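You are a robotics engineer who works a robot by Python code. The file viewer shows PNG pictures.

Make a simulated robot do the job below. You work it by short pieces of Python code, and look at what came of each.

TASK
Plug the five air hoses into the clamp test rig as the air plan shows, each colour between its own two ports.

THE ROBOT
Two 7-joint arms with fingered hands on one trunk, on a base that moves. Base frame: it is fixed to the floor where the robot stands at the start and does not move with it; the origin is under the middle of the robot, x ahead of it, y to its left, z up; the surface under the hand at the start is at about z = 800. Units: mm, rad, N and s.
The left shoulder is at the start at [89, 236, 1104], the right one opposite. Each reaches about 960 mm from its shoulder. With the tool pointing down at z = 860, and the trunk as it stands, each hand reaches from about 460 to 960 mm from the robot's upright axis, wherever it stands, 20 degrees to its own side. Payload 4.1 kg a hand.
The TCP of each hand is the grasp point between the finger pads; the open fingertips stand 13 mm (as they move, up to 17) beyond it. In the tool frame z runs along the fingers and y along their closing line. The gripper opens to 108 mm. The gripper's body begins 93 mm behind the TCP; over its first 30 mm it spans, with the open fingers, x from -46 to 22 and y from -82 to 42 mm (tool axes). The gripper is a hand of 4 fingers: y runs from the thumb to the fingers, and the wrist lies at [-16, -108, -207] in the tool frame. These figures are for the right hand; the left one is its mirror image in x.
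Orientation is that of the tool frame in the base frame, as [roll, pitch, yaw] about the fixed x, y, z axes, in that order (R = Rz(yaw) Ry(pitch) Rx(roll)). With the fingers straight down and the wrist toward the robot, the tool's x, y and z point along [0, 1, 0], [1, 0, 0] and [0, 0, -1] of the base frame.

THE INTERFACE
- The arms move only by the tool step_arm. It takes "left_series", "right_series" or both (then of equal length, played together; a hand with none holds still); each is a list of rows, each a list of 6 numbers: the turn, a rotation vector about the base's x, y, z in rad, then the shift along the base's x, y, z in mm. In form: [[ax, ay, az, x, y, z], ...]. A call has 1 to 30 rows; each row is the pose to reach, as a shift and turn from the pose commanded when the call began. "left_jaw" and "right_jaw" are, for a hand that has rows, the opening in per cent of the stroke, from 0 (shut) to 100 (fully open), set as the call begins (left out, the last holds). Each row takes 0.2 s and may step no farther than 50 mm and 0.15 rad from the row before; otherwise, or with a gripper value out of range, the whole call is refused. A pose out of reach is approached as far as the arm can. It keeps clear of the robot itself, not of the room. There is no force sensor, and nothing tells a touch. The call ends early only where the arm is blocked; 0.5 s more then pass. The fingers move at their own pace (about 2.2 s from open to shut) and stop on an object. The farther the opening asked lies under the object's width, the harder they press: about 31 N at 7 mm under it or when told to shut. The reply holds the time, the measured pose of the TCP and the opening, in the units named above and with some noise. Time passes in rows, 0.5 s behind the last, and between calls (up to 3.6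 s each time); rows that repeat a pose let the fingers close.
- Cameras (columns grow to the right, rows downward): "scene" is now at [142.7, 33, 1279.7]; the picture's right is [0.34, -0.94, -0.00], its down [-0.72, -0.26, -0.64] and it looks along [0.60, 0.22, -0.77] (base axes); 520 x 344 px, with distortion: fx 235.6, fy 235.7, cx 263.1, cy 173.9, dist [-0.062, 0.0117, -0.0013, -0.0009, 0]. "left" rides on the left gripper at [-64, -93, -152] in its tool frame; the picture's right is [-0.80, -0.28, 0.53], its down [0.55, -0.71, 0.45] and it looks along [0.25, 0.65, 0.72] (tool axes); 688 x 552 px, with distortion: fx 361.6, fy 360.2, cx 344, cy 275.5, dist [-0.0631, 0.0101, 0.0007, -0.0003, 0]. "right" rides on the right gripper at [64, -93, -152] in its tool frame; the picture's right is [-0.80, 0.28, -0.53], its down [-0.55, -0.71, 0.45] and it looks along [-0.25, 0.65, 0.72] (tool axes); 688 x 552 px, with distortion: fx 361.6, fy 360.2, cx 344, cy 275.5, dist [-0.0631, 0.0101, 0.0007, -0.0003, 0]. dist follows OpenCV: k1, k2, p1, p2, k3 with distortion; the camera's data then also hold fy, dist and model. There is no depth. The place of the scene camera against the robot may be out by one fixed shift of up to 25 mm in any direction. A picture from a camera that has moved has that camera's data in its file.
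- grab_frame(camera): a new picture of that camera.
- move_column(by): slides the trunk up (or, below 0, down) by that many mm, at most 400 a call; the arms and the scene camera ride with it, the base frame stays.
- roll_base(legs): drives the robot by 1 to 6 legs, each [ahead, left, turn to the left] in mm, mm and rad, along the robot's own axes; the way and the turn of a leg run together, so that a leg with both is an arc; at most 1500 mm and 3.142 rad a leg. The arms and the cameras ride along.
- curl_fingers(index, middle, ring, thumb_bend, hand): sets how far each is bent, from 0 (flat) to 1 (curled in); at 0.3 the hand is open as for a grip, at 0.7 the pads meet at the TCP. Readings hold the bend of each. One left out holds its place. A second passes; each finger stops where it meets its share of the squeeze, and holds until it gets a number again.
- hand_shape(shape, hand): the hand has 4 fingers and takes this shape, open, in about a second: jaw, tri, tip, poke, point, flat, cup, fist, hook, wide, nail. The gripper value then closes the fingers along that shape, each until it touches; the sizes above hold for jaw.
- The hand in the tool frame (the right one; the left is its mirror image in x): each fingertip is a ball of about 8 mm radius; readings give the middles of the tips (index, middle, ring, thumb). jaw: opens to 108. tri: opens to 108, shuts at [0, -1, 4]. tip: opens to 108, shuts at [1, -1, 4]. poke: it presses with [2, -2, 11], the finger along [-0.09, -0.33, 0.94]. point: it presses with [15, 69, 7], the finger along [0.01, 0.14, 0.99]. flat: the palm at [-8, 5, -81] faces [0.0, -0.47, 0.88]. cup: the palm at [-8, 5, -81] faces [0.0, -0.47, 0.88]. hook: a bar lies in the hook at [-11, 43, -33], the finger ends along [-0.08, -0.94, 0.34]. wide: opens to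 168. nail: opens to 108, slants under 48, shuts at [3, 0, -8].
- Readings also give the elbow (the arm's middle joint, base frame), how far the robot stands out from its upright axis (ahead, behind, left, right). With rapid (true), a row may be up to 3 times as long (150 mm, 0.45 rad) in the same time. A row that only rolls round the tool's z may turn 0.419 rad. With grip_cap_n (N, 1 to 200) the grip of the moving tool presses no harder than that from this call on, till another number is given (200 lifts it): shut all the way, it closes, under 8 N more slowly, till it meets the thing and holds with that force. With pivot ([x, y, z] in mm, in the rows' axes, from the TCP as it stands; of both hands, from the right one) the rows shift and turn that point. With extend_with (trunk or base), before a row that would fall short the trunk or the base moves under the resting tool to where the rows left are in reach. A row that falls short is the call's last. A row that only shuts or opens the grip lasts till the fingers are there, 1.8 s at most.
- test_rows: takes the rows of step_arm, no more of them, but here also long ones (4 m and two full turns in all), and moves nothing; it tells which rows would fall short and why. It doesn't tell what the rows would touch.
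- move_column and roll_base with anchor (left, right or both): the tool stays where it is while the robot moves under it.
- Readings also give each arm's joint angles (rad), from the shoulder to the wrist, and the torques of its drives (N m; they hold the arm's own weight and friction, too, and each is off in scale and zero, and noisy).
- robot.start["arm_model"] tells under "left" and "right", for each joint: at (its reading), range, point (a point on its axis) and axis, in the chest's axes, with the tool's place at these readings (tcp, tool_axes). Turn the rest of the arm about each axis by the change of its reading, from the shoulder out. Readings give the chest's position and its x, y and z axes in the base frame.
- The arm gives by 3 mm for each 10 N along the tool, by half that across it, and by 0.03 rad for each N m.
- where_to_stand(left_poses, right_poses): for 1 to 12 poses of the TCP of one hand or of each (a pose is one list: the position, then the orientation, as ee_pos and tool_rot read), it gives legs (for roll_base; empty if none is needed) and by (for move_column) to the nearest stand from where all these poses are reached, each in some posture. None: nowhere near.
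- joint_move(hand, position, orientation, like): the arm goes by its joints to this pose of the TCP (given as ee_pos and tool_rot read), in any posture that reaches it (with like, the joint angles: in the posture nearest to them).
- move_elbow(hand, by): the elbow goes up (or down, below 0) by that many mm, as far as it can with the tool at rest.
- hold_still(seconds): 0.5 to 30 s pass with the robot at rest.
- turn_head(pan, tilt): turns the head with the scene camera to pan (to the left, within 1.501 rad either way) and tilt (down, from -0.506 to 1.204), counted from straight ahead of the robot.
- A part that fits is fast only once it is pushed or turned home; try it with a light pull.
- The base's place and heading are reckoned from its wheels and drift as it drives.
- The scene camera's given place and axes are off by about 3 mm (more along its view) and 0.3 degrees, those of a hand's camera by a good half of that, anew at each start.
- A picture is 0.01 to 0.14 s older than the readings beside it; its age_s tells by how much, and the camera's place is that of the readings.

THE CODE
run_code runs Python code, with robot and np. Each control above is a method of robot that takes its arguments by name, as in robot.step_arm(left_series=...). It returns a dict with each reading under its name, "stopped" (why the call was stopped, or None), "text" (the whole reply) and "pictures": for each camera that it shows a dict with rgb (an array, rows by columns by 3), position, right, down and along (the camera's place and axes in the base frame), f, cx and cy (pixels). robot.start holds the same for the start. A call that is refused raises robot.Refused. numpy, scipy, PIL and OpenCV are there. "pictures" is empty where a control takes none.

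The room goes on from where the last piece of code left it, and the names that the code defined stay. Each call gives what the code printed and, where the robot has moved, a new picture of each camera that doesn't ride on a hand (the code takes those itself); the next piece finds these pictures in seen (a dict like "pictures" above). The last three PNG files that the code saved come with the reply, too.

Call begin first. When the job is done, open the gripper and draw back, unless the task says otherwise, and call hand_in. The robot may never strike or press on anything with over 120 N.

Request:
begin()

```text
The code runs in /workdir/runs/start0.
clock: 0.0
left_ee_pos: [575.0, 350.4, 1131.5]
left_tool_rot: [-3.139, 0.0, 1.57]
left_grip_width: 107.7
left_shape: jaw
left_bend: [0.3, 0.3, 0.3, 0.3]
left_fingertips: [[-9.1, 61.0, 3.5], [10.2, 61.8, 4.0], [27.7, 61.9, -0.3], [6.9, -60.6, 1.6]]
left_joint angles: [1.058, 1.342, -0.321, 2.138, 1.389, -1.761, 0.923]
left_joint torques: [15.96, 10.59, 8.18, -1.07, -1.35, 0.5, -0.02]
left_elbow: [278.9, 568.2, 1129.4]
right_ee_pos: [617.1, -127.3, 1107.6]
right_tool_rot: [-3.14, 0.001, 1.571]
right_grip_width: 107.7
right_shape: jaw
right_bend: [0.3, 0.3, 0.3, 0.3]
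right_fingertips: [[8.5, 60.8, 3.8], [-10.4, 61.6, 4.2], [-28.1, 62.1, -0.2], [-7.4, -60.8, 1.6]]
right_joint angles: [1.539, 0.96, -0.791, 1.716, -1.913, 1.737, -2.162]
right_joint torques: [22.79, 5.56, 9.8, -1.64, 0.05, -0.56, 0.07]
right_elbow: [406.7, -439.6, 1186.4]
trunk travel left (down, up): [-600.0, 340.0]
robot x, y, heading: [1.3, 1.4, -0.0]
stands out: [699.0, 289.0, 650.0, 516.0]
chest position: [3.7, 0.9, 1093.5]
chest axes: [[1.0, 0.0, -0.0041], [0.0, 1.0, -0.0008], [0.0041, 0.0008, 1.0]]
head pan, tilt: [0.351, 0.873]
at 0 s; pictures: scene
```

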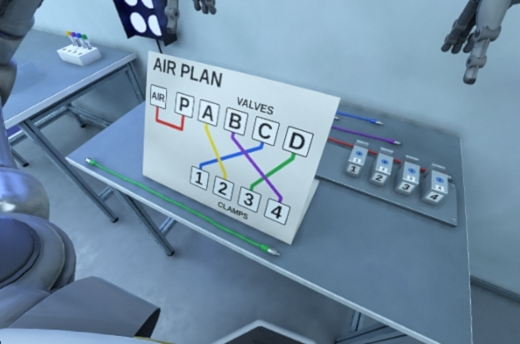

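```python
from PIL import Image
import cv2
def save(p,name,scale=1):
    im=Image.fromarray(np.asarray(p['rgb']).astype(np.uint8))
    if scale!=1: im=im.resize((int(im.width*scale),int(im.height*scale)),Image.LANCZOS)
    im.save(name)
print(robot.start.keys())
print(robot.start['arm_model'])
for c in ['scene','left','right']:
    r=robot.grab_frame(camera=c)
    p=r['pictures'][c]
    print({k:v for k,v in p.items() if k!='rgb'})
    save(p,c+'.png',2 if c=='scene' else 1.4)
print(r['text'])
```

```text
dict_keys(['stopped', 'text', 'clock', 'left_ee_pos', 'left_tool_rot', 'left_grip_width', 'left_shape', 'left_bend', 'left_fingertips', 'left_joint angles', 'left_joint torques', 'left_elbow', 'right_ee_pos', 'right_tool_rot', 'right_grip_width', 'right_shape', 'right_bend', 'right_fingertips', 'right_joint angles', 'right_joint torques', 'right_elbow', 'trunk travel left (down, up)', 'robot x, y, heading', 'stands out', 'chest position', 'chest axes', 'head pan, tilt', 'pictures', 'arm_model'])
{'left': {'at': [1.05715, 1.34146, -0.32097, 2.1382, 1.38928, -1.76191, 0.92398], 'range': [[-1.15192, 2.96706], [-0.40143, 2.56563], [-2.56563, 2.56563], [0.03491, 2.51327], [-2.86234, 2.86234], [-2.00713, 2.00713], [-3.00197, 3.00197]], 'point': [[65.5, 164.8, 0.7], [84.4, 235.1, 11.4], [134.9, 338.2, 13.8], [274.9, 567.6, 38.8], [335.9, 502.6, 103.6], [456.9, 365.9, 249.6], [490.3, 366.0, 205.9]], 'axis': [[0.0012, -0.9551, -0.2963], [0.4879, -0.258, 0.8339], [-0.4397, -0.8979, -0.0206], [0.5616, -0.257, -0.7865], [-0.3548, 0.7839, -0.5095], [-0.6338, -0.6023, -0.4853], [-0.6075, -0.0008, 0.7944]], 'slides': [False, False, False, False, False, False, False], 'tcp': [566.6, 349.9, 43.4], 'tool_axes': [[-0.0001, 1.0, 0.001], [1.0, 0.0001, 0.0071], [0.0071, 0.001, -1.0]]}, 'right':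 {'at': [1.5399, 0.95976, -0.79116, 1.71636, -1.91236, 1.73713, -2.16246], 'range': [[-1.15192, 2.96706], [-0.40143, 2.56563], [-2.56563, 2.56563], [0.03491, 2.51327], [-2.86234, 2.86234], [-2.00713, 2.00713], [-3.00197, 3.00197]], 'point': [[65.5, -166.5, 0.4], [87.2, -233.9, 20.6], [177.8, -302.0, 39.1], [403.7, -437.6, 97.7], [465.9, -366.2, 154.3], [498.3, -146.2, 226.1], [531.7, -146.1, 182.4]], 'axis': [[-0.0012, -0.9556, 0.2948], [-0.0269, -0.2946, -0.9552], [0.7891, -0.5929, 0.1606], [-0.4123, -0.3174, 0.854], [0.3361, 0.8183, 0.4664], [-0.6598, 0.5579, -0.5034], [0.6072, 0.0011, -0.7945]], 'slides': [False, False, False, False, False, False, False], 'tcp': [607.9, -129.7, 19.9], 'tool_axes': [[-0.0005, 1.0, 0.001], [1.0, 0.0004, 0.0068], [0.0068, 0.001, -1.0]]}}
{'position': array([ 142.7,   33. , 1279.7]), 'right': array([ 3.431e-01, -9.393e-01, -7.000e-04]), 'down': array([-0.7222, -0.2633, -0.6395]), 'along': array([ 0.6006,  0.2199, -0.7688]), 'f': 235.6, 'cx': 263.1, 'cy': 173.9, 'fy': 235.7, 'dist': array([-0.062 ,  0.0117, -0.0013, -0.0009,  0.    ]), 'model': 'radial', 'age_s': 0.049}
{'position': array([ 483.5,  289.3, 1283.1]), 'right': array([-0.2834, -0.7983, -0.5314]), 'down': array([-0.7065,  0.5485, -0.4471]), 'along': array([ 0.6484,  0.2488, -0.7195]), 'f': 361.6, 'cx': 344.0, 'cy': 275.5, 'fy': 360.2, 'dist': array([-0.0631,  0.0101,  0.0007, -0.0003,  0.    ]), 'model': 'radial', 'age_s': 0.051}
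{'position': array([ 523.9,  -63.3, 1261.2]), 'right': array([ 0.2855, -0.797 ,  0.5324]), 'down': array([-0.7064, -0.5504, -0.4451]), 'along': array([ 0.6477, -0.249 , -0.72  ]), 'f': 361.6, 'cx': 344.0, 'cy': 275.5, 'fy': 360.2, 'dist': array([-0.0631,  0.0101,  0.0007, -0.0003,  0.    ]), 'model': 'radial', 'age_s': 0.048}
taken
at 0 s; pictures: scene.png, left.png, right.png
```

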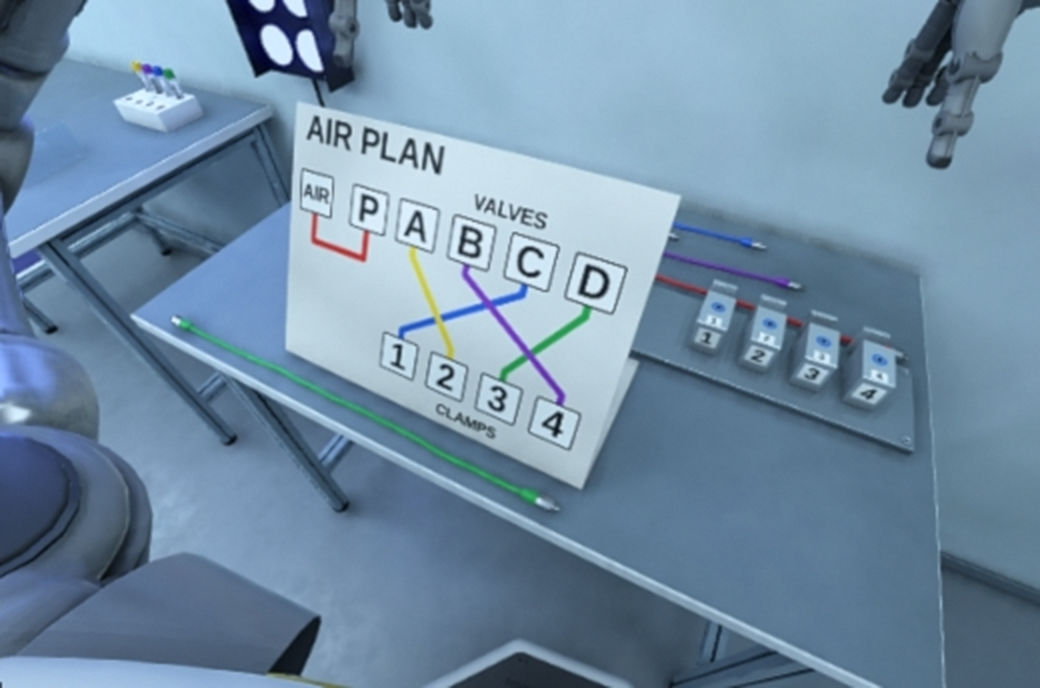

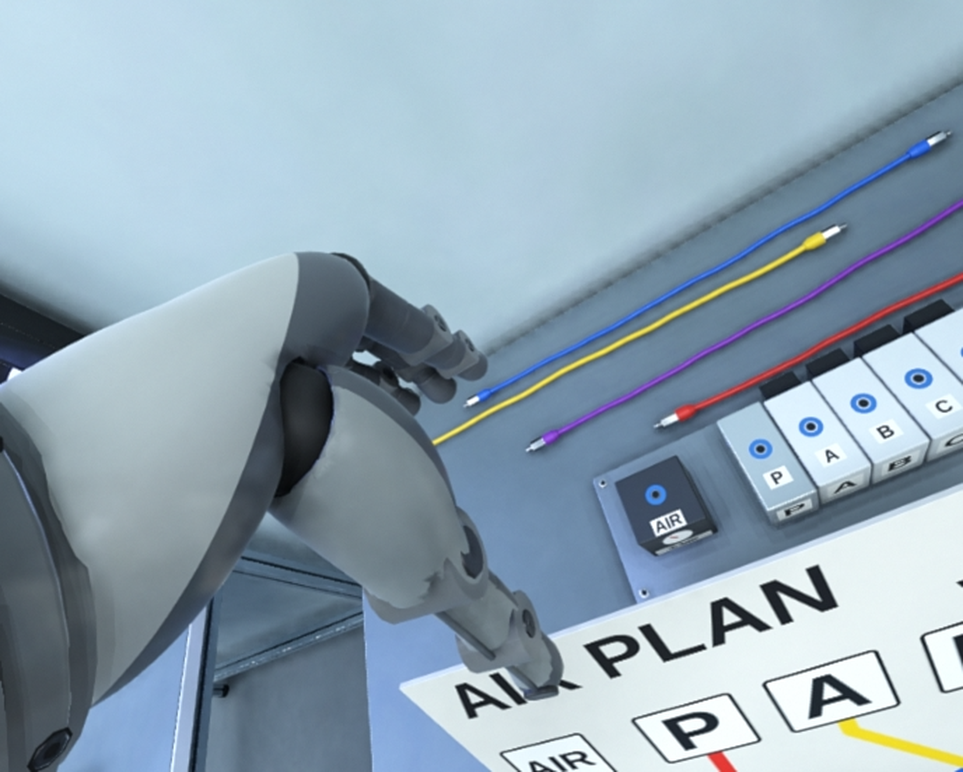

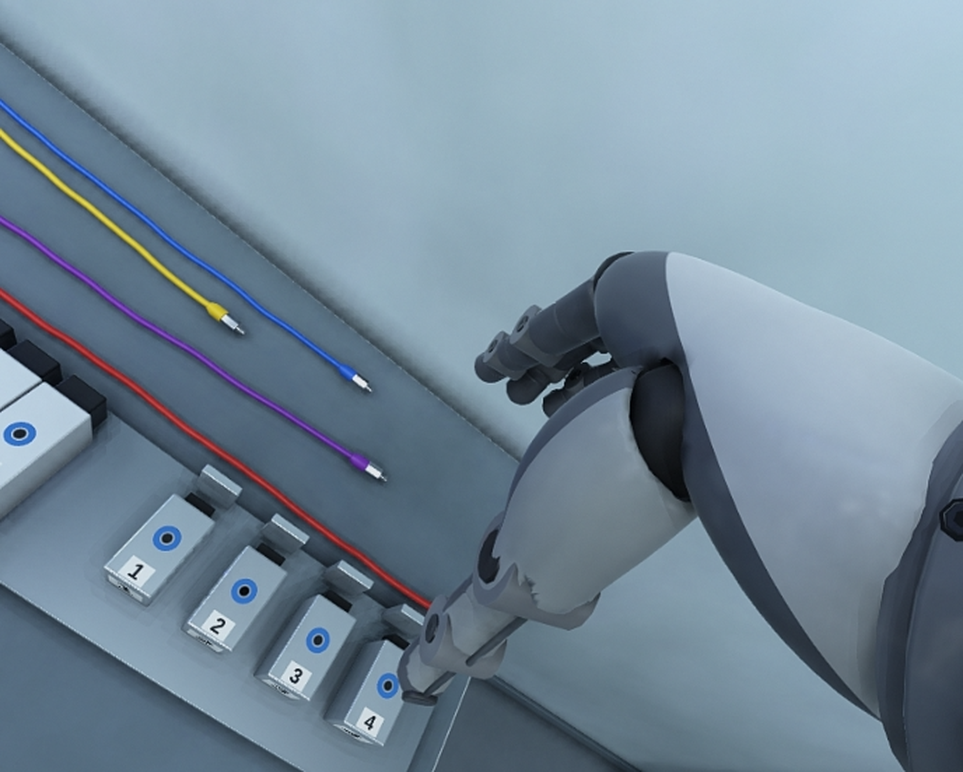

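```python
from scipy.spatial.transform import Rotation as Rot
def Kof(p): return np.array([[p['f'],0,p['cx']],[0,p.get('fy',p['f']),p['cy']],[0,0,1.]])
def Rc(p):
    M=np.array([p['right'],p['down'],p['along']]).T
    U,S,Vt=np.linalg.svd(M); return U@Vt
def ray(p,uv):
    n=cv2.undistortPointsIter(np.array([[uv]],float),Kof(p),np.array(p['dist'],float),None,None,(3,50,1e-9))[0,0]
    d=Rc(p)@np.array([n[0],n[1],1.]); return np.array(p['position'],float),d/np.linalg.norm(d)
def onz(p,uv,z):
    o,d=ray(p,uv); return o+d*(z-o[2])/d[2]
def proj(p,X):
    X=np.atleast_2d(np.array(X,float)); Xc=(X-np.array(p['position']))@Rc(p)
    uv,_=cv2.projectPoints(Xc,np.zeros(3),np.zeros(3),Kof(p),np.array(p['dist'],float)); return uv[:,0,:]
def tri(obs):
    A=np.zeros((3,3));b=np.zeros(3)
    for p,uv in obs:
        o,d=ray(p,uv); M=np.eye(3)-np.outer(d,d); A+=M;b+=M@o
    X=np.linalg.solve(A,b)
    return X,[np.round(proj(p,X)[0]-np.array(uv),1) for p,uv in obs]
def grab(c): return robot.grab_frame(camera=c)['pictures'][c]
np.set_printoptions(precision=3,suppress=True,linewidth=160)
S0,L0,R0=grab('scene'),grab('left'),grab('right')
s=1/1.4
print('blue R tip',tri([(L0,(949*s,131*s)),(R0,(372*s,390*s)),(S0,(767/2,246/2))]))
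print('yellow R tip',tri([(L0,(846*s,226*s)),(R0,(244*s,333*s))]))
for n,a,b in [('1',(167,538),(718,306)),('2',(244,590),(770,323)),('3',(317,639),(823,340)),('4',(388,685),(879,359))]:
    print(n,tri([(R0,(a[0]*s,a[1]*s)),(S0,(b[0]/2,b[1]/2))]))
print('plan TL',tri([(L0,(400*s,686*s)),(S0,(297/2,102/2))]))
for n,uv in [('planBL',(286,349)),('planBR',(583,488)),('planback',(637,362)),('table FL',(133,316)),('table BR',(921,273)),('table FR',(942,687)),('green L',(172,318)),('green R',(559,509)),('plate FR',(912,452))]:
    print(n,onz(S0,(uv[0]/2,uv[1]/2),800))
for n,uv in [('AIR',(655,494)),('P',(760,448)),('A',(811,426)),('B',(863,403)),('C',(918,378))]:
    print(n,onz(L0,(uv[0]*s,uv[1]*s),850))
for n,uv in [('blueL',(464,406)),('purpleL',(527,451)),('redL',(654,427)),('corner',(490,355))]:
    print(n,onz(L0,(uv[0]*s,uv[1]*s),805))
```

```text
blue R tip (array([ 840.131, -113.76 ,  807.685]), [array([ 3.8, -2.9]), array([4.7, 1.1]), array([-3.9,  0.4])])
yellow R tip (array([811.673,  29.283, 807.223]), [array([0.1, 0.1]), array([ 0.1, -0.1])])
1 (array([600.224, -41.344, 878.485]), [array([5.3, 5.7]), array([-2.6, -1.5])])
2 (array([ 593.882, -102.224,  876.885]), [array([6.1, 6. ]), array([-3.3, -1.4])])
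3 (array([ 587.222, -162.506,  875.955]), [array([6.2, 5.4]), array([-3.7, -1.1])])
4 (array([ 580.914, -225.125,  873.31 ]), [array([6.1, 4.8]), array([-3.9, -0.8])])
plan TL (array([ 548.474,  452.858, 1068.696]), [array([ 5.9, -6.7]), array([-2.7, -0.8])])
planBL [404.88  472.009 800.   ]
planBR [355.322  46.394 800.   ]
planback [544.121  26.989 800.   ]
table FL [376.596 730.5   800.   ]
table BR [ 879.709 -371.44   800.   ]
table FR [ 281.427 -299.601  800.   ]
green L [394.085 670.119 800.   ]
green R [324.719  63.538 800.   ]
plate FR [ 522.56  -304.719  800.   ]
AIR [655.427 328.885 850.   ]
P [644.99  236.782 850.   ]
A [639.788 195.688 850.   ]
B [634.947 155.448 850.   ]
C [630.335 114.411 850.   ]
blueL [902.294 487.855 805.   ]
purpleL [791.35  433.095 805.   ]
redL [734.508 299.472 805.   ]
corner [951.82 427.13 805.  ]
at 0 s; pictures: none, as the robot has not moved
```

```python
ims=[]
for pan,tilt in [(1.2,0.6),(0.0,0.4),(-1.2,0.6),(1.0,1.2),(0,1.2),(-1.0,1.2)]:
    r=robot.turn_head(pan=pan,tilt=tilt)
    p=r['pictures'].get('scene') or grab('scene')
    ims.append(p)
Image.fromarray(np.vstack([np.hstack([p['rgb'] for p in ims[:3]]),np.hstack([p['rgb'] for p in ims[3:]])])).save('room.png')
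room=ims
r=robot.turn_head(pan=0.0,tilt=0.8)
print(r['text'])
```

```text
clock: 12.7
left_ee_pos: [575.1, 350.2, 1131.3]
left_tool_rot: [-3.139, 0.002, 1.57]
left_grip_width: 107.7
left_shape: jaw
left_bend: [0.3, 0.3, 0.3, 0.3]
left_fingertips: [[-9.1, 61.0, 3.5], [10.2, 61.8, 4.0], [27.7, 61.9, -0.3], [6.9, -60.6, 1.6]]
left_joint angles: [1.058, 1.34, -0.321, 2.138, 1.389, -1.763, 0.925]
left_joint torques: [16.33, 10.52, 7.75, -1.27, -1.32, 0.49, 0.02]
left_elbow: [278.9, 566.3, 1130.4]
right_ee_pos: [617.1, -127.2, 1109.2]
right_tool_rot: [-3.14, 0.002, 1.571]
right_grip_width: 107.7
right_shape: jaw
right_bend: [0.3, 0.3, 0.3, 0.3]
right_fingertips: [[8.5, 60.8, 3.8], [-10.4, 61.6, 4.2], [-28.1, 62.1, -0.2], [-7.4, -60.8, 1.6]]
right_joint angles: [1.541, 0.96, -0.791, 1.714, -1.911, 1.738, -2.164]
right_joint torques: [22.34, 5.61, 9.78, -1.33, -0.05, -0.59, 0.12]
right_elbow: [406.9, -435.4, 1191.7]
trunk travel left (down, up): [-600.0, 340.0]
robot x, y, heading: [1.3, 1.4, -0.0]
stands out: [699.0, 289.0, 650.0, 516.0]
chest position: [3.7, 0.8, 1093.5]
chest axes: [[1.0, 0.0, -0.0041], [0.0, 1.0, -0.0008], [0.0041, 0.0008, 1.0]]
head pan, tilt: [0.0, 0.799]
at 13 s; pictures: scene, room.png
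```

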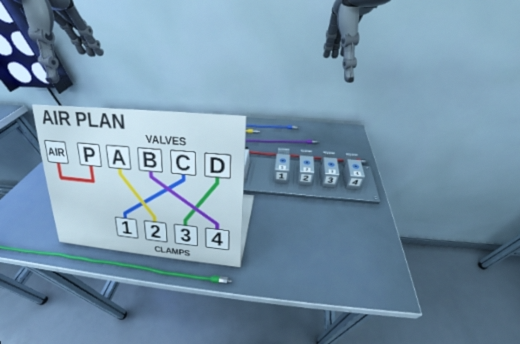

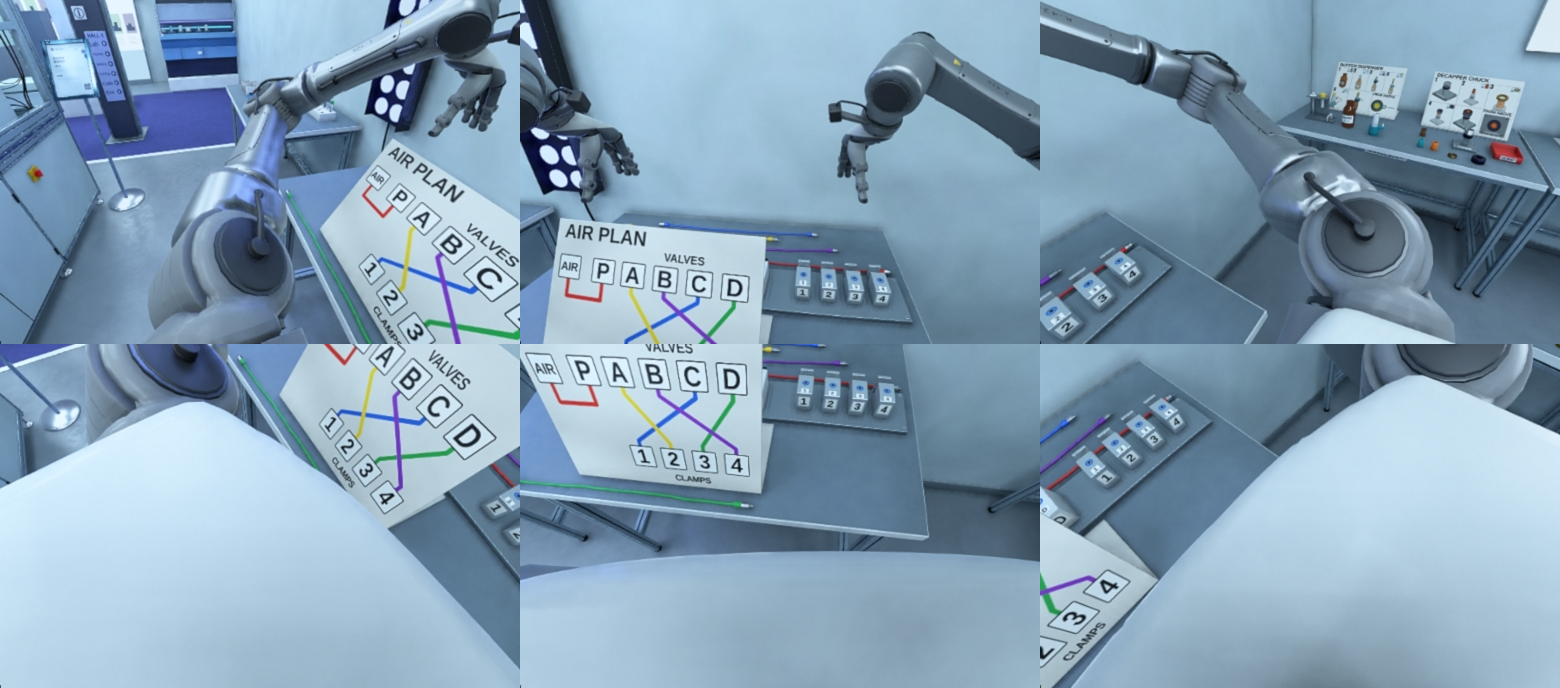

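```python
import pickle
class G: pass
g=G(); g.last=r; g.cmd={}
def meas(h,r=None):
    r=r or g.last
    return np.array(r[h+'_ee_pos'],float),Rot.from_euler('xyz',r[h+'_tool_rot']).as_matrix()
def sync(h=None):
    for k in ([h] if h else ['left','right']): g.cmd[k]=meas(k)
sync()
def upd(r):
    if 'left_ee_pos' in r: g.last=r
    if r.get('stopped'): print('STOPPED:',r['stopped'])
    return r
def rv(R): return Rot.from_matrix(R).as_rotvec()
def RV(v): return Rot.from_rotvec(np.array(v,float)).as_matrix()
def eul(R): return Rot.from_matrix(R).as_euler('xyz')
def path(p0,R0,wps,step=30,astep=0.1):
    out=[]
    for p1,R1 in wps:
        p1=p0 if p1 is None else np.array(p1,float); R1=R0 if R1 is None else R1
        w=rv(R1@R0.T); n=max(1,int(np.ceil(max(np.linalg.norm(p1-p0)/step,np.linalg.norm(w)/astep))))
        for i in range(1,n+1): out.append((p0+(p1-p0)*i/n,RV(w*i/n)@R0))
        p0,R0=p1,R1
    return out
def rows_of(h,ps):
    p0,R0=g.cmd[h]
    return [[float(x) for x in list(rv(R@R0.T))+list(p-p0)] for p,R in ps]
def play(d,jaw=None,**kw):
    n=max(len(v) for v in d.values())
    d={h:v+[v[-1]]*(n-len(v)) for h,v in d.items()}
    for i in range(0,n,30):
        a=dict(kw)
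        for h,v in d.items():
            a[h+'_series']=rows_of(h,v[i:i+30])
            if jaw and h in jaw and i==0: a[h+'_jaw']=jaw[h]
        r=upd(robot.step_arm(**a))
        bad=False
        for h,v in d.items():
            g.cmd[h]=v[i:i+30][-1]
            p,R=meas(h); e=np.linalg.norm(p-g.cmd[h][0]); ea=np.linalg.norm(rv(R@g.cmd[h][1].T))
            if r.get('stopped') or e>12 or ea>0.08:
                print('off',h,p,round(e,1),round(ea,3)); bad=True; sync(h)
        if bad: print(r['text'][:400]); return False
    return True
def go(h,p=None,R=None,step=30,astep=0.1,jaw=None,hold=0,**kw):
    ps=path(*g.cmd[h],[(p,R)],step,astep); ps+= [ps[-1]]*hold
    return play({h:ps},None if jaw is None else {h:jaw},**kw)
def gow(h,wps,step=30,astep=0.1,jaw=None,hold=0,**kw):
    ps=path(*g.cmd[h],wps,step,astep); ps+= [ps[-1]]*hold
    return play({h:ps},None if jaw is None else {h:jaw},**kw)
def st(h=None):
    for k in ([h] if h else ['left','right']):
        p,R=meas(k); print(k,p,np.round(eul(R),3),'w',g.last[k+'_grip_width'],'q',np.array(g.last[k+'_joint angles']),'elb',g.last[k+'_elbow'],'err',p-g.cmd[k][0],rv(R@g.cmd[k][1].T))
def column(by):
    z0=g.last['chest position'][2]
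    r=upd(robot.move_column(by=by)); sync(); return r
g.pics={}
def shot(c,name=None):
    r=robot.grab_frame(camera=c); p=r['pictures'][c]
    if c!='scene': p['tool']=meas(c)
    if name: g.pics[name]=p
    return p
L0['tool']=meas('left',robot.start);R0['tool']=meas('right',robot.start)
g.pics['L0']=L0;g.pics['R0']=R0
r=column(120); st(); print(r['chest position'])
print(robot.grab_frame(camera='left').keys())
RD=np.array([[0,1,0],[1,0,0],[0,0,-1.]]).T
# tilt the tools so that the cameras look more downward
go('left',[660,400,1200],RV([0,0.45,0])@RD)
go('right',[680,-60,1150],RV([0,0.45,0])@RD)
st()
save(shot('left','L1'),'left.png',1.5);save(shot('right','R1'),'right.png',1.5)
```

```text
left [ 577.2  352.2 1250.3] [-3.137  0.002  1.57 ] w 107.7 q [ 1.058  1.34  -0.321  2.136  1.389 -1.763  0.923] elb [280.0, 567.4, 1249.7] err [0. 0. 0.] [0. 0. 0.]
right [ 617.4 -129.  1225.9] [-3.138  0.002  1.571] w 107.7 q [ 1.541  0.96  -0.792  1.716 -1.911  1.738 -2.162] elb [407.0, -438.1, 1310.3] err [0. 0. 0.] [0. 0. 0.]
[6.0, 2.0, 1212.5]
dict_keys(['stopped', 'text', 'taken', 'pictures'])
left [ 657.9  399.2 1202.1] [-2.695 -0.003  1.568] w 107.7 q [ 1.384  1.192 -0.812  1.499  1.538 -1.84   0.599] elb [348.2, 511.4, 1292.1] err [-2.1 -0.8  2.1] [ 0.003 -0.003 -0.003]
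right [ 678.9  -58.8 1151.5] [-2.693 -0.001  1.564] w 107.7 q [ 1.569  0.616 -0.918  1.077 -1.81   1.789 -2.405] elb [464.9, -318.7, 1281.6] err [-1.1  1.2  1.5] [ 0.001 -0.001 -0.007]
at 18 s; pictures: scene, left.png, right.png
```

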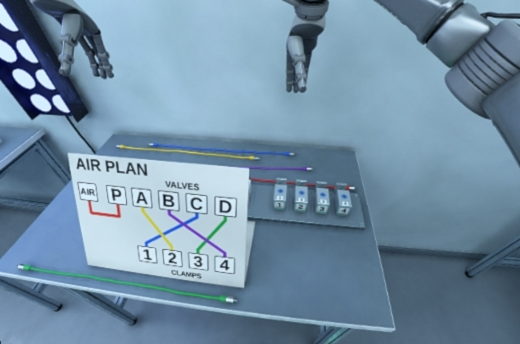

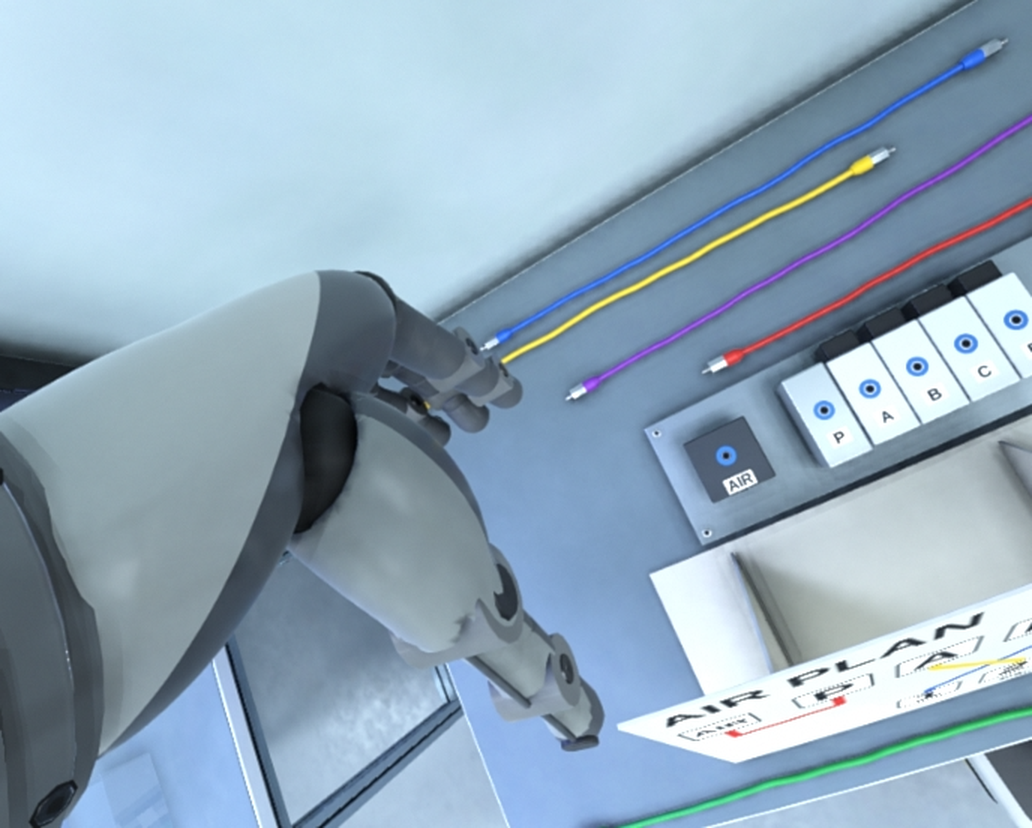

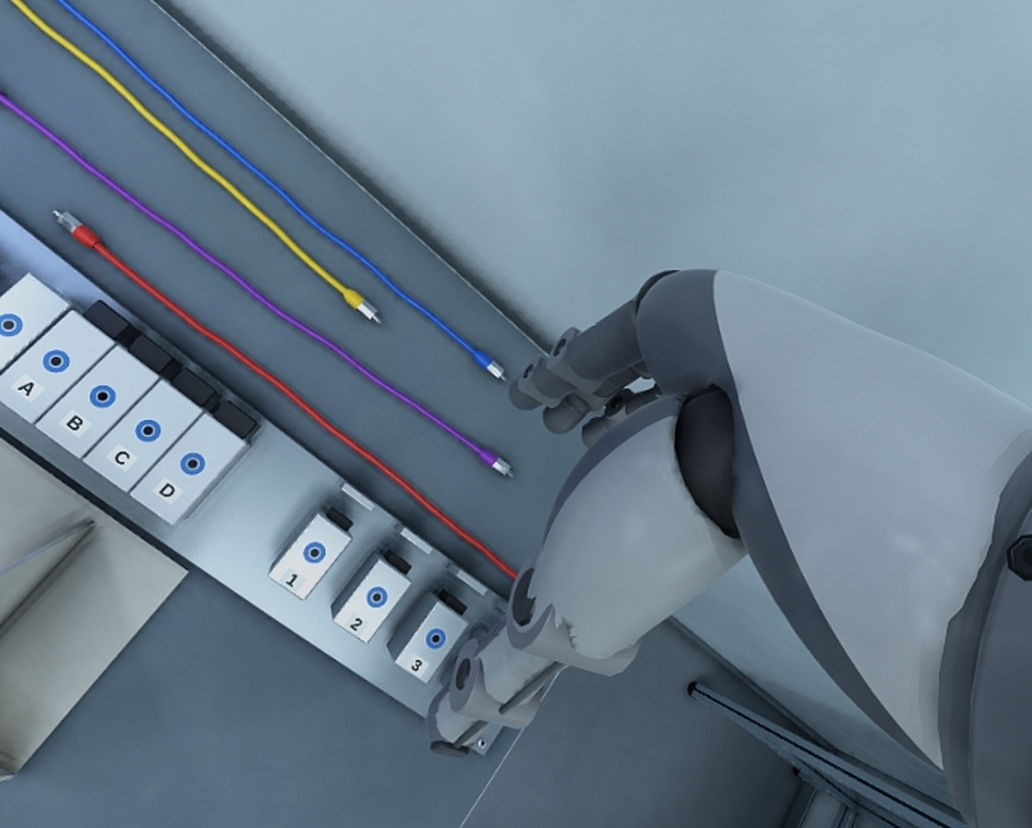

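```python
def ringc(p,uv,rad=11):
    im=p['rgb'].astype(float); u,v=uv
    for it in range(3):
        x0,y0=int(round(u))-rad,int(round(v))-rad
        c=im[y0:y0+2*rad+1,x0:x0+2*rad+1]
        b=c[...,2]-c[...,0]
        up=cv2.resize(b,None,fx=8,fy=8,interpolation=cv2.INTER_CUBIC)
        bg=np.median(np.r_[b[0],b[-1],b[:,0],b[:,-1]])
        m=(up>(bg+np.percentile(up,97))/2).astype(np.uint8)
        cs,_=cv2.findContours(m,cv2.RETR_EXTERNAL,cv2.CHAIN_APPROX_NONE)
        cc=max(cs,key=cv2.contourArea); (ex,ey),ax,an=cv2.fitEllipse(cc)
        u=x0+(ex+.5)/8-.5; v=y0+(ey+.5)/8-.5
    return np.array([u,v]),np.array(ax)/8
P=g.pics
def px(u,v,s): return ((u+.5)/s-.5,(v+.5)/s-.5)
obs={'AIR':[('L0',655,494),('L1',726,455)],'P':[('L0',760,448),('L1',823,409)],'A':[('L0',811,426),('L1',869,388),('R1',56,361)],
'B':[('L0',863,403),('L1',917,366),('R1',102,396)],'C':[('L0',918,378),('L1',965,343),('R1',147,430)],'D':[('R0',19,433),('R1',192,463)],
'1':[('R0',167,538),('R1',314,552)],'2':[('R0',244,590),('R1',376,596)],'3':[('R0',317,639),('R1',435,638)]}
port={}
for k,o in obs.items():
    oo=[]
    for n,u,v in o:
        c,ax=ringc(P[n],px(u,v,1.4 if n[1]=='0' else 1.5),12); oo.append((P[n],c))
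    X,res=tri(oo); port[k]=X; print(k,X,res,'dia',ax.max()/361*((X-P[n]['position'])@P[n]['along']))
def T(*o): return tri([(P[n],px(u,v,1.4 if n[1]=='0' else 1.5)) for n,u,v in o])
print('plan TL',T(('L0',400,686),('L1',618,727)))
print('blueR',T(('L0',949,131),('L1',1006,42),('R0',372,390),('R1',506,380)))
print('yellowR',T(('L0',846,226),('L1',894,150),('R0',244,333),('R1',380,322)))
print('redL',T(('L0',654,427),('L1',703,373),('R1',54,213)))
print('purpleL',T(('L0',527,451),('L1',566,400)))
print('purpleR',T(('R0',386,480),('R1',513,476)))
for n,uv in [('card base BL',(650,575)),('card BL',(735,762)),('plate BL',(644,429)),('plate FL',(703,546))]: print(n,onz(P['L1'],px(*uv,1.5),803))
for n,uv in [('card base BR',(187,572)),('table back',(300,122)),('table back',(500,310))]: print(n,onz(P['R1'],px(*uv,1.5),803))
```

```text
AIR [649.399 326.722 864.489] [array([ 0.6, -0.6]), array([-0.5,  0.5])] dia 18.281784855064938
P [639.305 237.839 864.09 ] [array([ 0.7, -0.6]), array([-0.6,  0.5])] dia 17.934533518518222
A [634.387 198.738 865.523] [array([ 0.5, -0.8]), array([-0.5,  0.8]), array([0.2, 0. ])] dia 18.41457158637752
B [629.821 159.269 865.573] [array([ 0.6, -0.8]), array([-0.6,  0.8]), array([ 0.2, -0.1])] dia 18.24458278229868
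C [625.148 119.824 865.57 ] [array([ 0.6, -0.8]), array([-0.6,  0.8]), array([ 0.2, -0.1])] dia 18.194465611290518
D [619.566  81.94  859.164] [array([0.6, 0.1]), array([-0.4, -0. ])] dia 18.32485641733725
1 [606.198 -33.178 858.539] [array([0.3, 0. ]), array([-0.2, -0. ])] dia 17.88666953672651
2 [598.763 -96.323 858.583] [array([0.2, 0. ]), array([-0.1, -0. ])] dia 17.643836141318214
3 [ 591.299 -159.33   858.812] [array([0., 0.]), array([-0., -0.])] dia 17.894133421016402
plan TL (array([ 547.437,  460.563, 1065.808]), [array([ 0.5, -0.5]), array([-0.2,  0.5])])
blueR (array([ 836.293, -106.337,  810.39 ]), [array([1.6, 0. ]), array([-0.8,  0.1]), array([ 0.3, -0.5]), array([-0.2, -0.2])])
yellowR (array([811.591,  28.917, 808.388]), [array([ 0.5, -0.5]), array([-0.8,  0.5]), array([ 0.6, -0.2]), array([-0.4,  0.4])])
redL (array([731.851, 298.108, 809.818]), [array([ 1. , -0.3]), array([-0.6,  0.3]), array([-0.3, -0.4])])
purpleL (array([789.209, 431.617, 809.065]), [array([ 0.2, -0.2]), array([-0.1,  0.2])])
purpleR (array([ 756.374, -165.04 ,  805.892]), [array([0.5, 0.1]), array([-0.5, -0.1])])
card base BL [587.091 454.351 803.   ]
card BL [397.121 478.225 803.   ]
plate BL [717.128 378.298 803.   ]
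plate FL [586.478 392.842 803.   ]
card base BR [536.217  43.217 803.   ]
table back [937.118 201.43  803.   ]
table back [899.111 -63.925 803.   ]
at 18 s; pictures: none, as the robot has not moved
```

```python
import time
def jaw(h,v,n=1,**kw):
    return play({h:[g.cmd[h]]*n},{h:v},**kw)
def fing(h): print(h,g.last[h+'_shape'],g.last[h+'_grip_width'],g.last[h+'_bend'],g.last[h+'_fingertips'])
ims=[]
robot.turn_head(pan=-0.1,tilt=0.25)
for sh in ['tip','tri','nail']:
    upd(robot.hand_shape(shape=sh,hand='right')); fing('right')
    for v in [35,12]:
        jaw('right',v,3); fing('right')
    ims.append(shot('right')['rgb'][150:552,200:688])
Image.fromarray(np.hstack(ims)).save('a.png')
upd(robot.hand_shape(shape='tip',hand='right'))
for b in [0,0.15,0.5,0.7,0.85,1.0]:
    upd(robot.curl_fingers(middle=b,ring=b,hand='right')); fing('right')
```

```text
right tip 100.2 [0.31, 0.9, 0.94, 0.31] [[0.3, 60.9, 3.0], [-10.1, -3.9, -45.2], [-27.4, -7.7, -57.0], [-7.4, -60.8, 1.6]]
right tip 38.7 [0.56, 0.93, 0.95, 0.55] [[1.1, 26.6, 4.1], [-10.5, -4.2, -50.6], [-27.3, -8.4, -60.1], [-1.9, -27.4, 2.6]]
right tip 12.6 [0.65, 0.93, 0.95, 0.66] [[0.7, 14.5, 3.5], [-9.7, -4.5, -50.7], [-27.3, -8.4, -60.1], [0.2, -14.3, 2.7]]
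right tri 103.2 [0.3, 0.34, 0.95, 0.31] [[8.6, 60.2, 3.4], [-10.4, 56.3, 4.8], [-27.3, -8.4, -60.1], [-7.1, -60.6, 1.7]]
right tri 35.4 [0.56, 0.56, 0.95, 0.57] [[8.9, 26.6, 5.1], [-9.4, 25.8, 4.4], [-27.3, -8.4, -60.1], [-2.7, -27.1, 3.0]]
right tri 12.9 [0.65, 0.65, 0.95, 0.65] [[10.0, 13.9, 3.3], [-8.9, 14.5, 4.1], [-27.3, -8.4, -60.1], [0.0, -14.4, 3.4]]
right nail 103.9 [0.31, 0.91, 0.95, 0.31] [[1.4, 58.8, 3.7], [-9.9, -6.1, -46.9], [-27.3, -8.4, -60.1], [-7.6, -60.8, 2.5]]
right nail 38.8 [0.63, 0.93, 0.95, 0.31] [[1.3, 27.0, -8.4], [-10.1, -4.2, -50.5], [-27.3, -8.4, -60.1], [-1.0, -26.8, -8.3]]
right nail 13.0 [0.72, 0.93, 0.95, 0.3] [[1.8, 14.5, -7.7], [-9.2, -4.3, -51.0], [-27.3, -8.4, -60.1], [1.1, -14.7, -9.1]]
right fingers 108.5 [0.31, 0.75, 0.78, 0.31] [[0.3, 62.6, 3.3], [-11.0, 13.3, -20.2], [-29.2, 6.0, -28.3], [-7.2, -61.1, 1.8]]
right fingers 108.6 [0.3, 0.33, 0.4, 0.31] [[1.1, 61.5, 3.6], [-10.7, 59.9, -1.9], [-28.7, 50.9, -8.1], [-7.2, -61.1, 1.8]]
right fingers 107.7 [0.31, 0.49, 0.5, 0.31] [[1.3, 60.8, 2.6], [-11.7, 36.0, 4.1], [-28.2, 35.6, 0.6], [-7.2, -61.1, 1.8]]
right fingers 108.0 [0.31, 0.7, 0.7, 0.31] [[0.1, 61.1, 3.2], [-10.3, 7.7, 5.4], [-28.2, 8.6, 0.2], [-7.2, -61.1, 1.8]]
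right fingers 107.9 [0.31, 0.81, 0.81, 0.31] [[0.1, 61.1, 3.2], [-10.5, -14.1, -18.9], [-26.9, -16.2, -23.8], [-7.2, -61.1, 1.8]]
right fingers 108.0 [0.31, 0.94, 0.94, 0.31] [[0.1, 61.1, 3.2], [-9.9, -17.8, -50.4], [-26.1, -22.3, -54.4], [-7.2, -61.1, 1.8]]
at 43 s; pictures: scene, a.png
```

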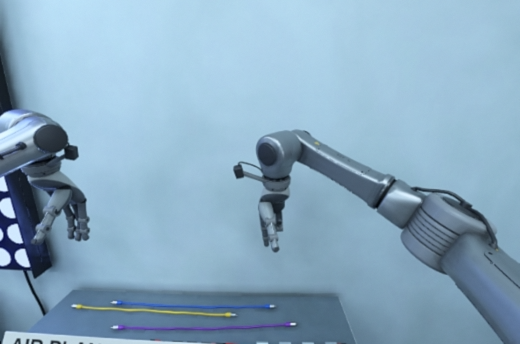

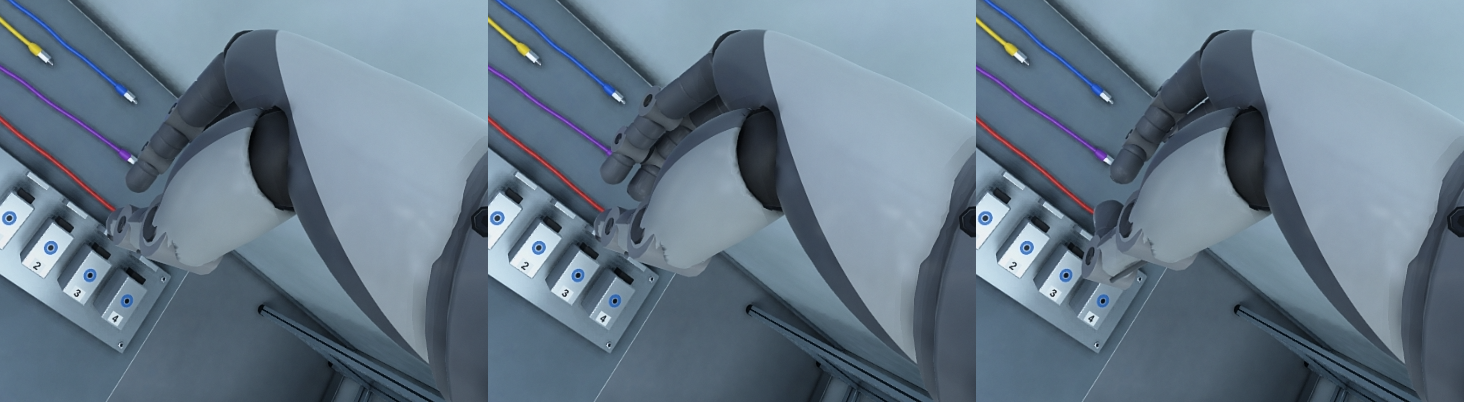

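```python
AM=robot.start['arm_model']
def chest(r=None):
    r=r or g.last
    M=np.array(r['chest axes']).T; U,S,Vt=np.linalg.svd(M)
    return np.array(r['chest position'],float),U@Vt
_AM={h:dict(at=np.array(AM[h]['at']),pt=np.array(AM[h]['point']),ax=np.array(AM[h]['axis'])/np.linalg.norm(AM[h]['axis'],axis=1)[:,None],tcp=np.array(AM[h]['tcp']),R=np.array(AM[h]['tool_axes']).T,rng=np.array(AM[h]['range'])) for h in AM}
def rod(a,t):
    K=np.array([[0,-a[2],a[1]],[a[2],0,-a[0]],[-a[1],a[0],0]]); return np.eye(3)+np.sin(t)*K+(1-np.cos(t))*K@K
def fk(h,q,ch=None):
    m=_AM[h]; t,R=ch or chest(); t=t.copy(); pts=[];axs=[]
    for i in range(7):
        pts.append(R@m['pt'][i]+t); axs.append(R@m['ax'][i])
        Ri=rod(m['ax'][i],q[i]-m['at'][i]); t=t+R@(m['pt'][i]-Ri@m['pt'][i]); R=R@Ri
    return R@m['tcp']+t,R@m['R'],np.array(pts),np.array(axs)
def ik(h,p,R,q0,ch=None,it=60):
    q=np.array(q0,float); rng=_AM[h]['rng']; ch=ch or chest()
    for k in range(it):
        pp,RR,pts,axs=fk(h,q,ch)
        e=np.r_[(p-pp)/300,rv(R@RR.T)]
        if np.linalg.norm(e)<1e-3: return q,True
        J=np.vstack([np.cross(axs,pp-pts).T/300,axs.T])
        for _ in range(3):
            dq=J.T@np.linalg.solve(J@J.T+1e-3*np.eye(6),e)
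            lim=((q<=rng[:,0]+.051)&(dq<0))|((q>=rng[:,1]-.051)&(dq>0))
            if not lim.any(): break
            J[:,lim]=0
        n=np.abs(dq).max(); 
        if n>0.4: dq*=0.4/n
        q=np.clip(q+dq,rng[:,0]+.05,rng[:,1]-.05)
    return q,False
for h in ['left','right']:
    p,R,pts,axs=fk(h,g.last[h+'_joint angles']); print(p-meas(h)[0],rv(R@meas(h)[1].T)); print(pts)
upd(robot.hand_shape(shape='tip',hand='right')); jaw('right',30,2)
upd(robot.hand_shape(shape='tip',hand='left')); jaw('left',30,2)
robot.turn_head(pan=0.0,tilt=0.75)
go('right',[720,-230,1030],RV([0,0.45,0])@RD)
save(shot('right','R2'),'a.png',1.5)
go('right',[730,-225,905],RV([0,0.45,0])@RD)
st('right')
save(shot('right','R3'),'b.png',2)
```

```text
[-4.089 -0.763  4.374] [ 0.003 -0.002  0.   ]
[[  72.302  165.701 1215.568]
 [  93.69   234.051 1232.436]
 [ 164.542  323.392 1245.991]
 [ 351.527  512.885 1290.471]
 [ 446.114  481.157 1337.286]
 [ 645.362  412.663 1438.543]
 [ 656.341  412.973 1384.648]]
[-3.178 -0.123  2.565] [ 0.001 -0.003 -0.   ]
[[  72.302 -165.6   1215.666]
 [  94.115 -232.788 1236.441]
 [ 203.124 -267.37  1246.897]
 [ 465.533 -319.684 1282.349]
 [ 558.694 -272.137 1317.429]
 [ 665.353  -76.873 1388.849]
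 [ 676.31   -76.899 1334.949]]
right [ 728.1 -224.5  906.5] [-2.692  0.001  1.567] w 33.4 q [ 1.196  0.754 -0.991  0.988 -1.887  1.401 -2.712] elb [424.3, -407.7, 1151.0] err [-1.9  0.5  1.5] [-0.001 -0.    -0.004]
at 55 s; pictures: scene, a.png, b.png
```

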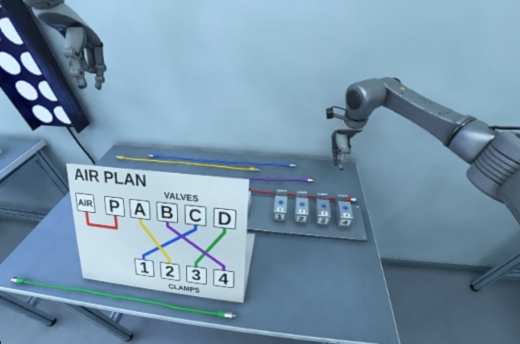

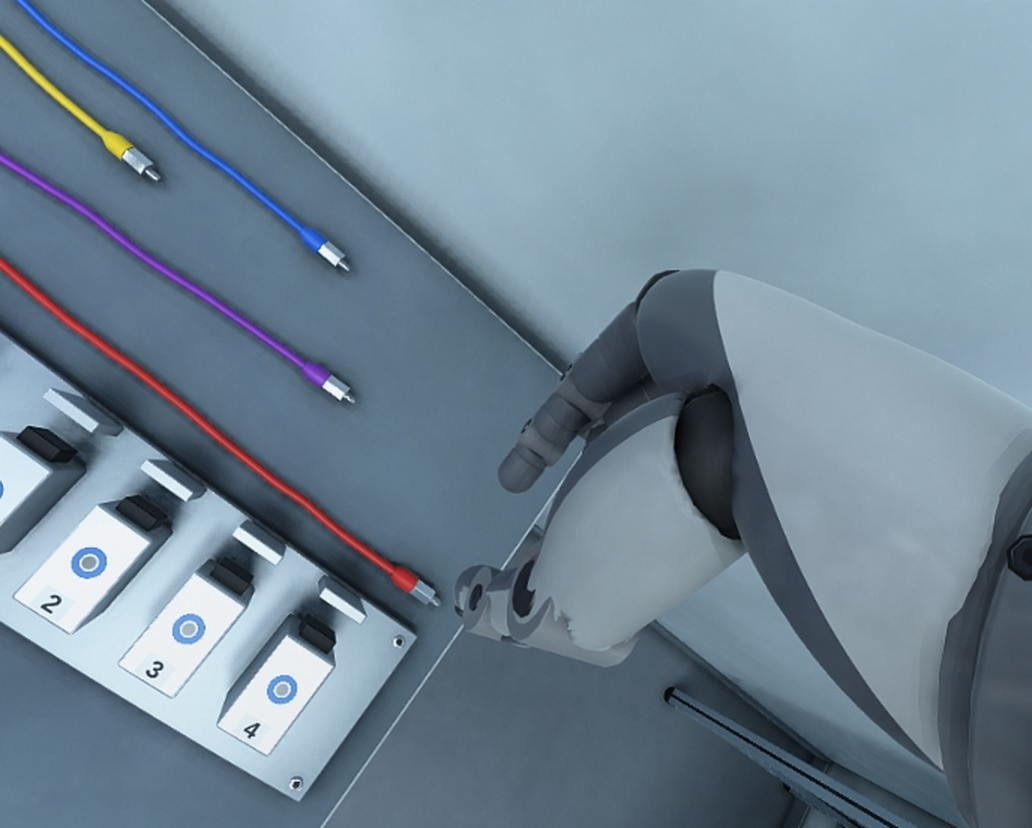

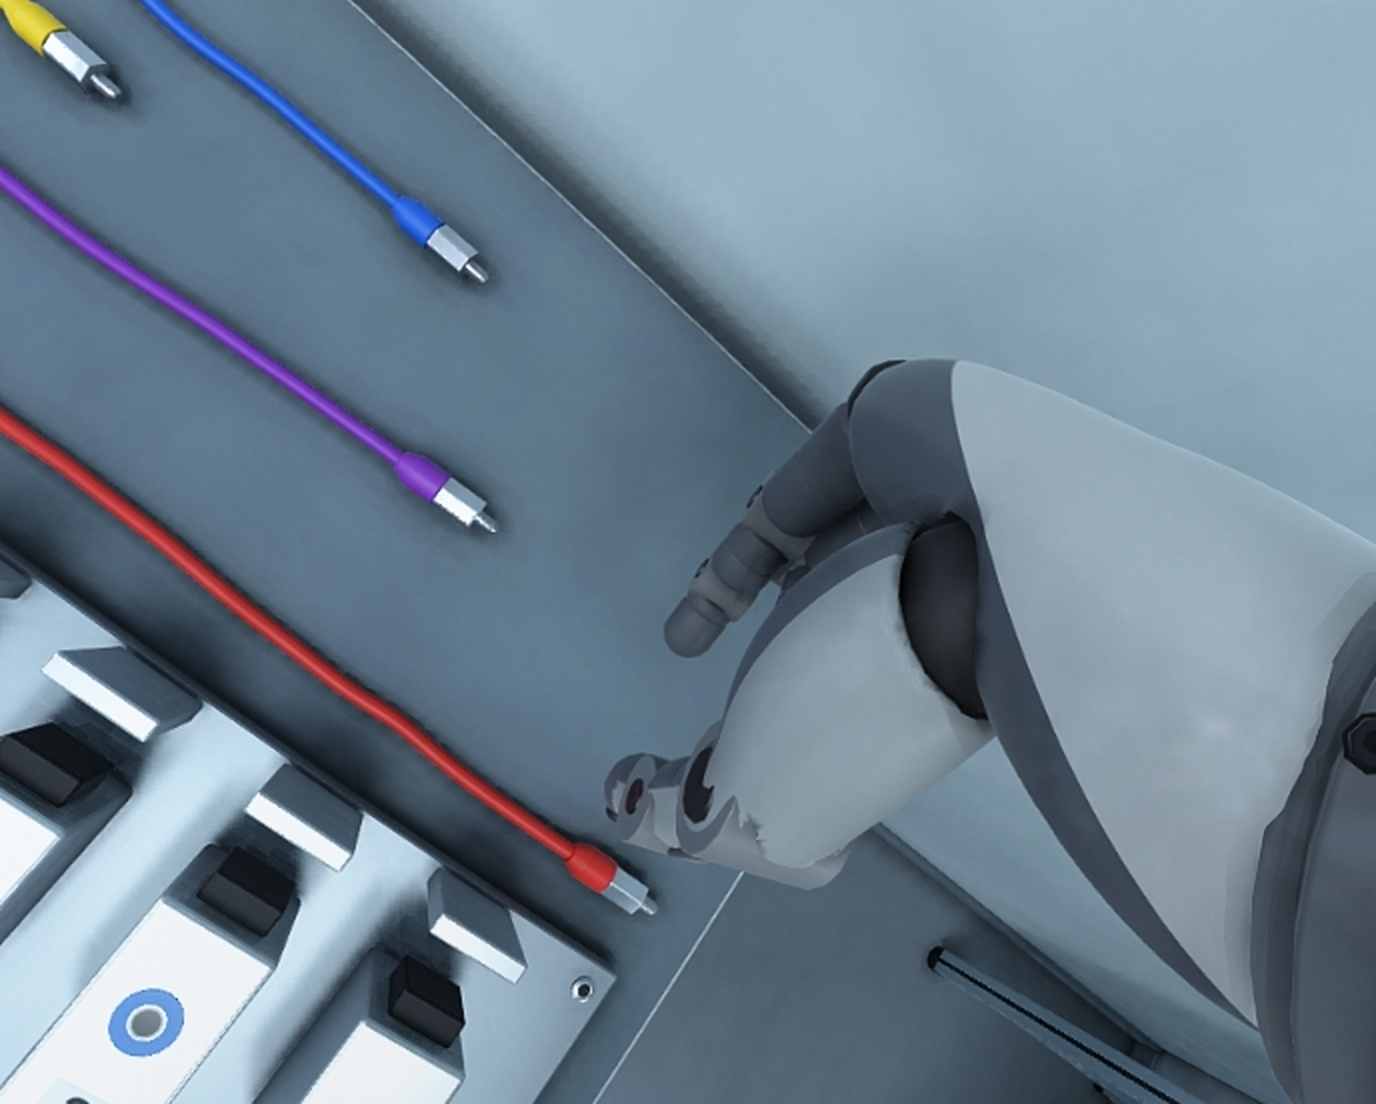

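```python
from PIL import ImageDraw
def crop(p,c,w=40,s=8,h=None,marks=None,grid=10):
    h=h or w
    x0,y0=int(round(c[0]))-w,int(round(c[1]))-h
    im=Image.fromarray(p['rgb']).crop((x0,y0,x0+2*w,y0+2*h)).resize((2*w*s,2*h*s),Image.BICUBIC)
    d=ImageDraw.Draw(im)
    if grid:
        for u in range((x0//grid+1)*grid,x0+2*w,grid):
            X=(u-x0+.5)*s; d.line([X,0,X,6],fill=(255,255,0)); 
            if u%(2*grid)==0: d.text((X-8,7),str(u),fill=(255,255,0))
        for v in range((y0//grid+1)*grid,y0+2*h,grid):
            Y=(v-y0+.5)*s; d.line([0,Y,6,Y],fill=(255,255,0)); 
            if v%(2*grid)==0: d.text((8,Y-5),str(v),fill=(255,255,0))
    for m in (marks if marks is not None else []):
        X,Y=(m[0]-x0+.5)*s,(m[1]-y0+.5)*s; d.ellipse([X-2,Y-2,X+2,Y+2],outline=(255,0,255))
    return np.array(im)
def sv(ims,name='a.png'):
    if not isinstance(ims,list): ims=[ims]
    H=max(i.shape[0] for i in ims)
    Image.fromarray(np.hstack([np.pad(i,((0,H-i.shape[0]),(0,0),(0,0))) for i in ims])).save(name)
p=P['R3']
sv([crop(p,(222,246),35,8),crop(p,(305,438),35,8)],'a.png')
sv([crop(p,(220,118),35,8),crop(p,(73,510),35,8)],'b.png')
print('purpleR',tri([(P['R0'],px(386,480,1.4)),(P['R1'],px(513,476,1.5)),(P['R2'],px(354,401,1.5)),(P['R3'],px(496,530,2))]))
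print('blueR',tri([(P['R0'],px(372,390,1.4)),(P['R1'],px(506,380,1.5)),(P['R2'],px(349,269,1.5)),(P['R3'],px(487,280,2))]))
for nm,l in [('purple',[(395,458),(440,491),(477,516),(496,530)]),('red',[(570,852),(608,878),(643,902),(656,911)]),('blue',[(395,203),(434,236),(468,264),(487,280)]),('yellow',[(52,42),(97,76),(121,95)])]:
    X=np.array([onz(p,px(*uv,2),808) for uv in l]); print(nm,X,np.linalg.norm(np.diff(X,axis=0),axis=1))
print(p['position'])
```

```text
purpleR (array([ 756.275, -164.4  ,  807.134]), [array([ 0.5, -0.4]), array([-0.6, -0.3]), array([0.6, 1.2]), array([-0.7, -0.6])])
blueR (array([ 837.49 , -107.036,  807.372]), [array([0.3, 0.1]), array([-0.1, -0.3]), array([0.6, 0.9]), array([-1., -1.])])
purple [[ 758.225 -120.594  808.   ]
 [ 756.978 -140.267  808.   ]
 [ 756.589 -156.383  808.   ]
 [ 756.007 -165.044  808.   ]] [19.712 16.121  8.681]
red [[ 667.534 -253.337  808.   ]
 [ 665.462 -271.896  808.   ]
 [ 663.424 -289.567  808.   ]
 [ 662.61  -296.296  808.   ]] [18.674 17.788  6.778]
blue [[ 840.712  -64.571  808.   ]
 [ 839.039  -82.936  808.   ]
 [ 837.84   -99.021  808.   ]
 [ 837.046 -108.202  808.   ]] [18.441 16.129  9.216]
yellow [[814.736  54.602 808.   ]
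 [813.89   37.105 808.   ]
 [813.166  27.42  808.   ]] [17.517  9.712]
[ 710.8 -159.2 1085.1]
at 55 s; pictures: a.png, b.png
```

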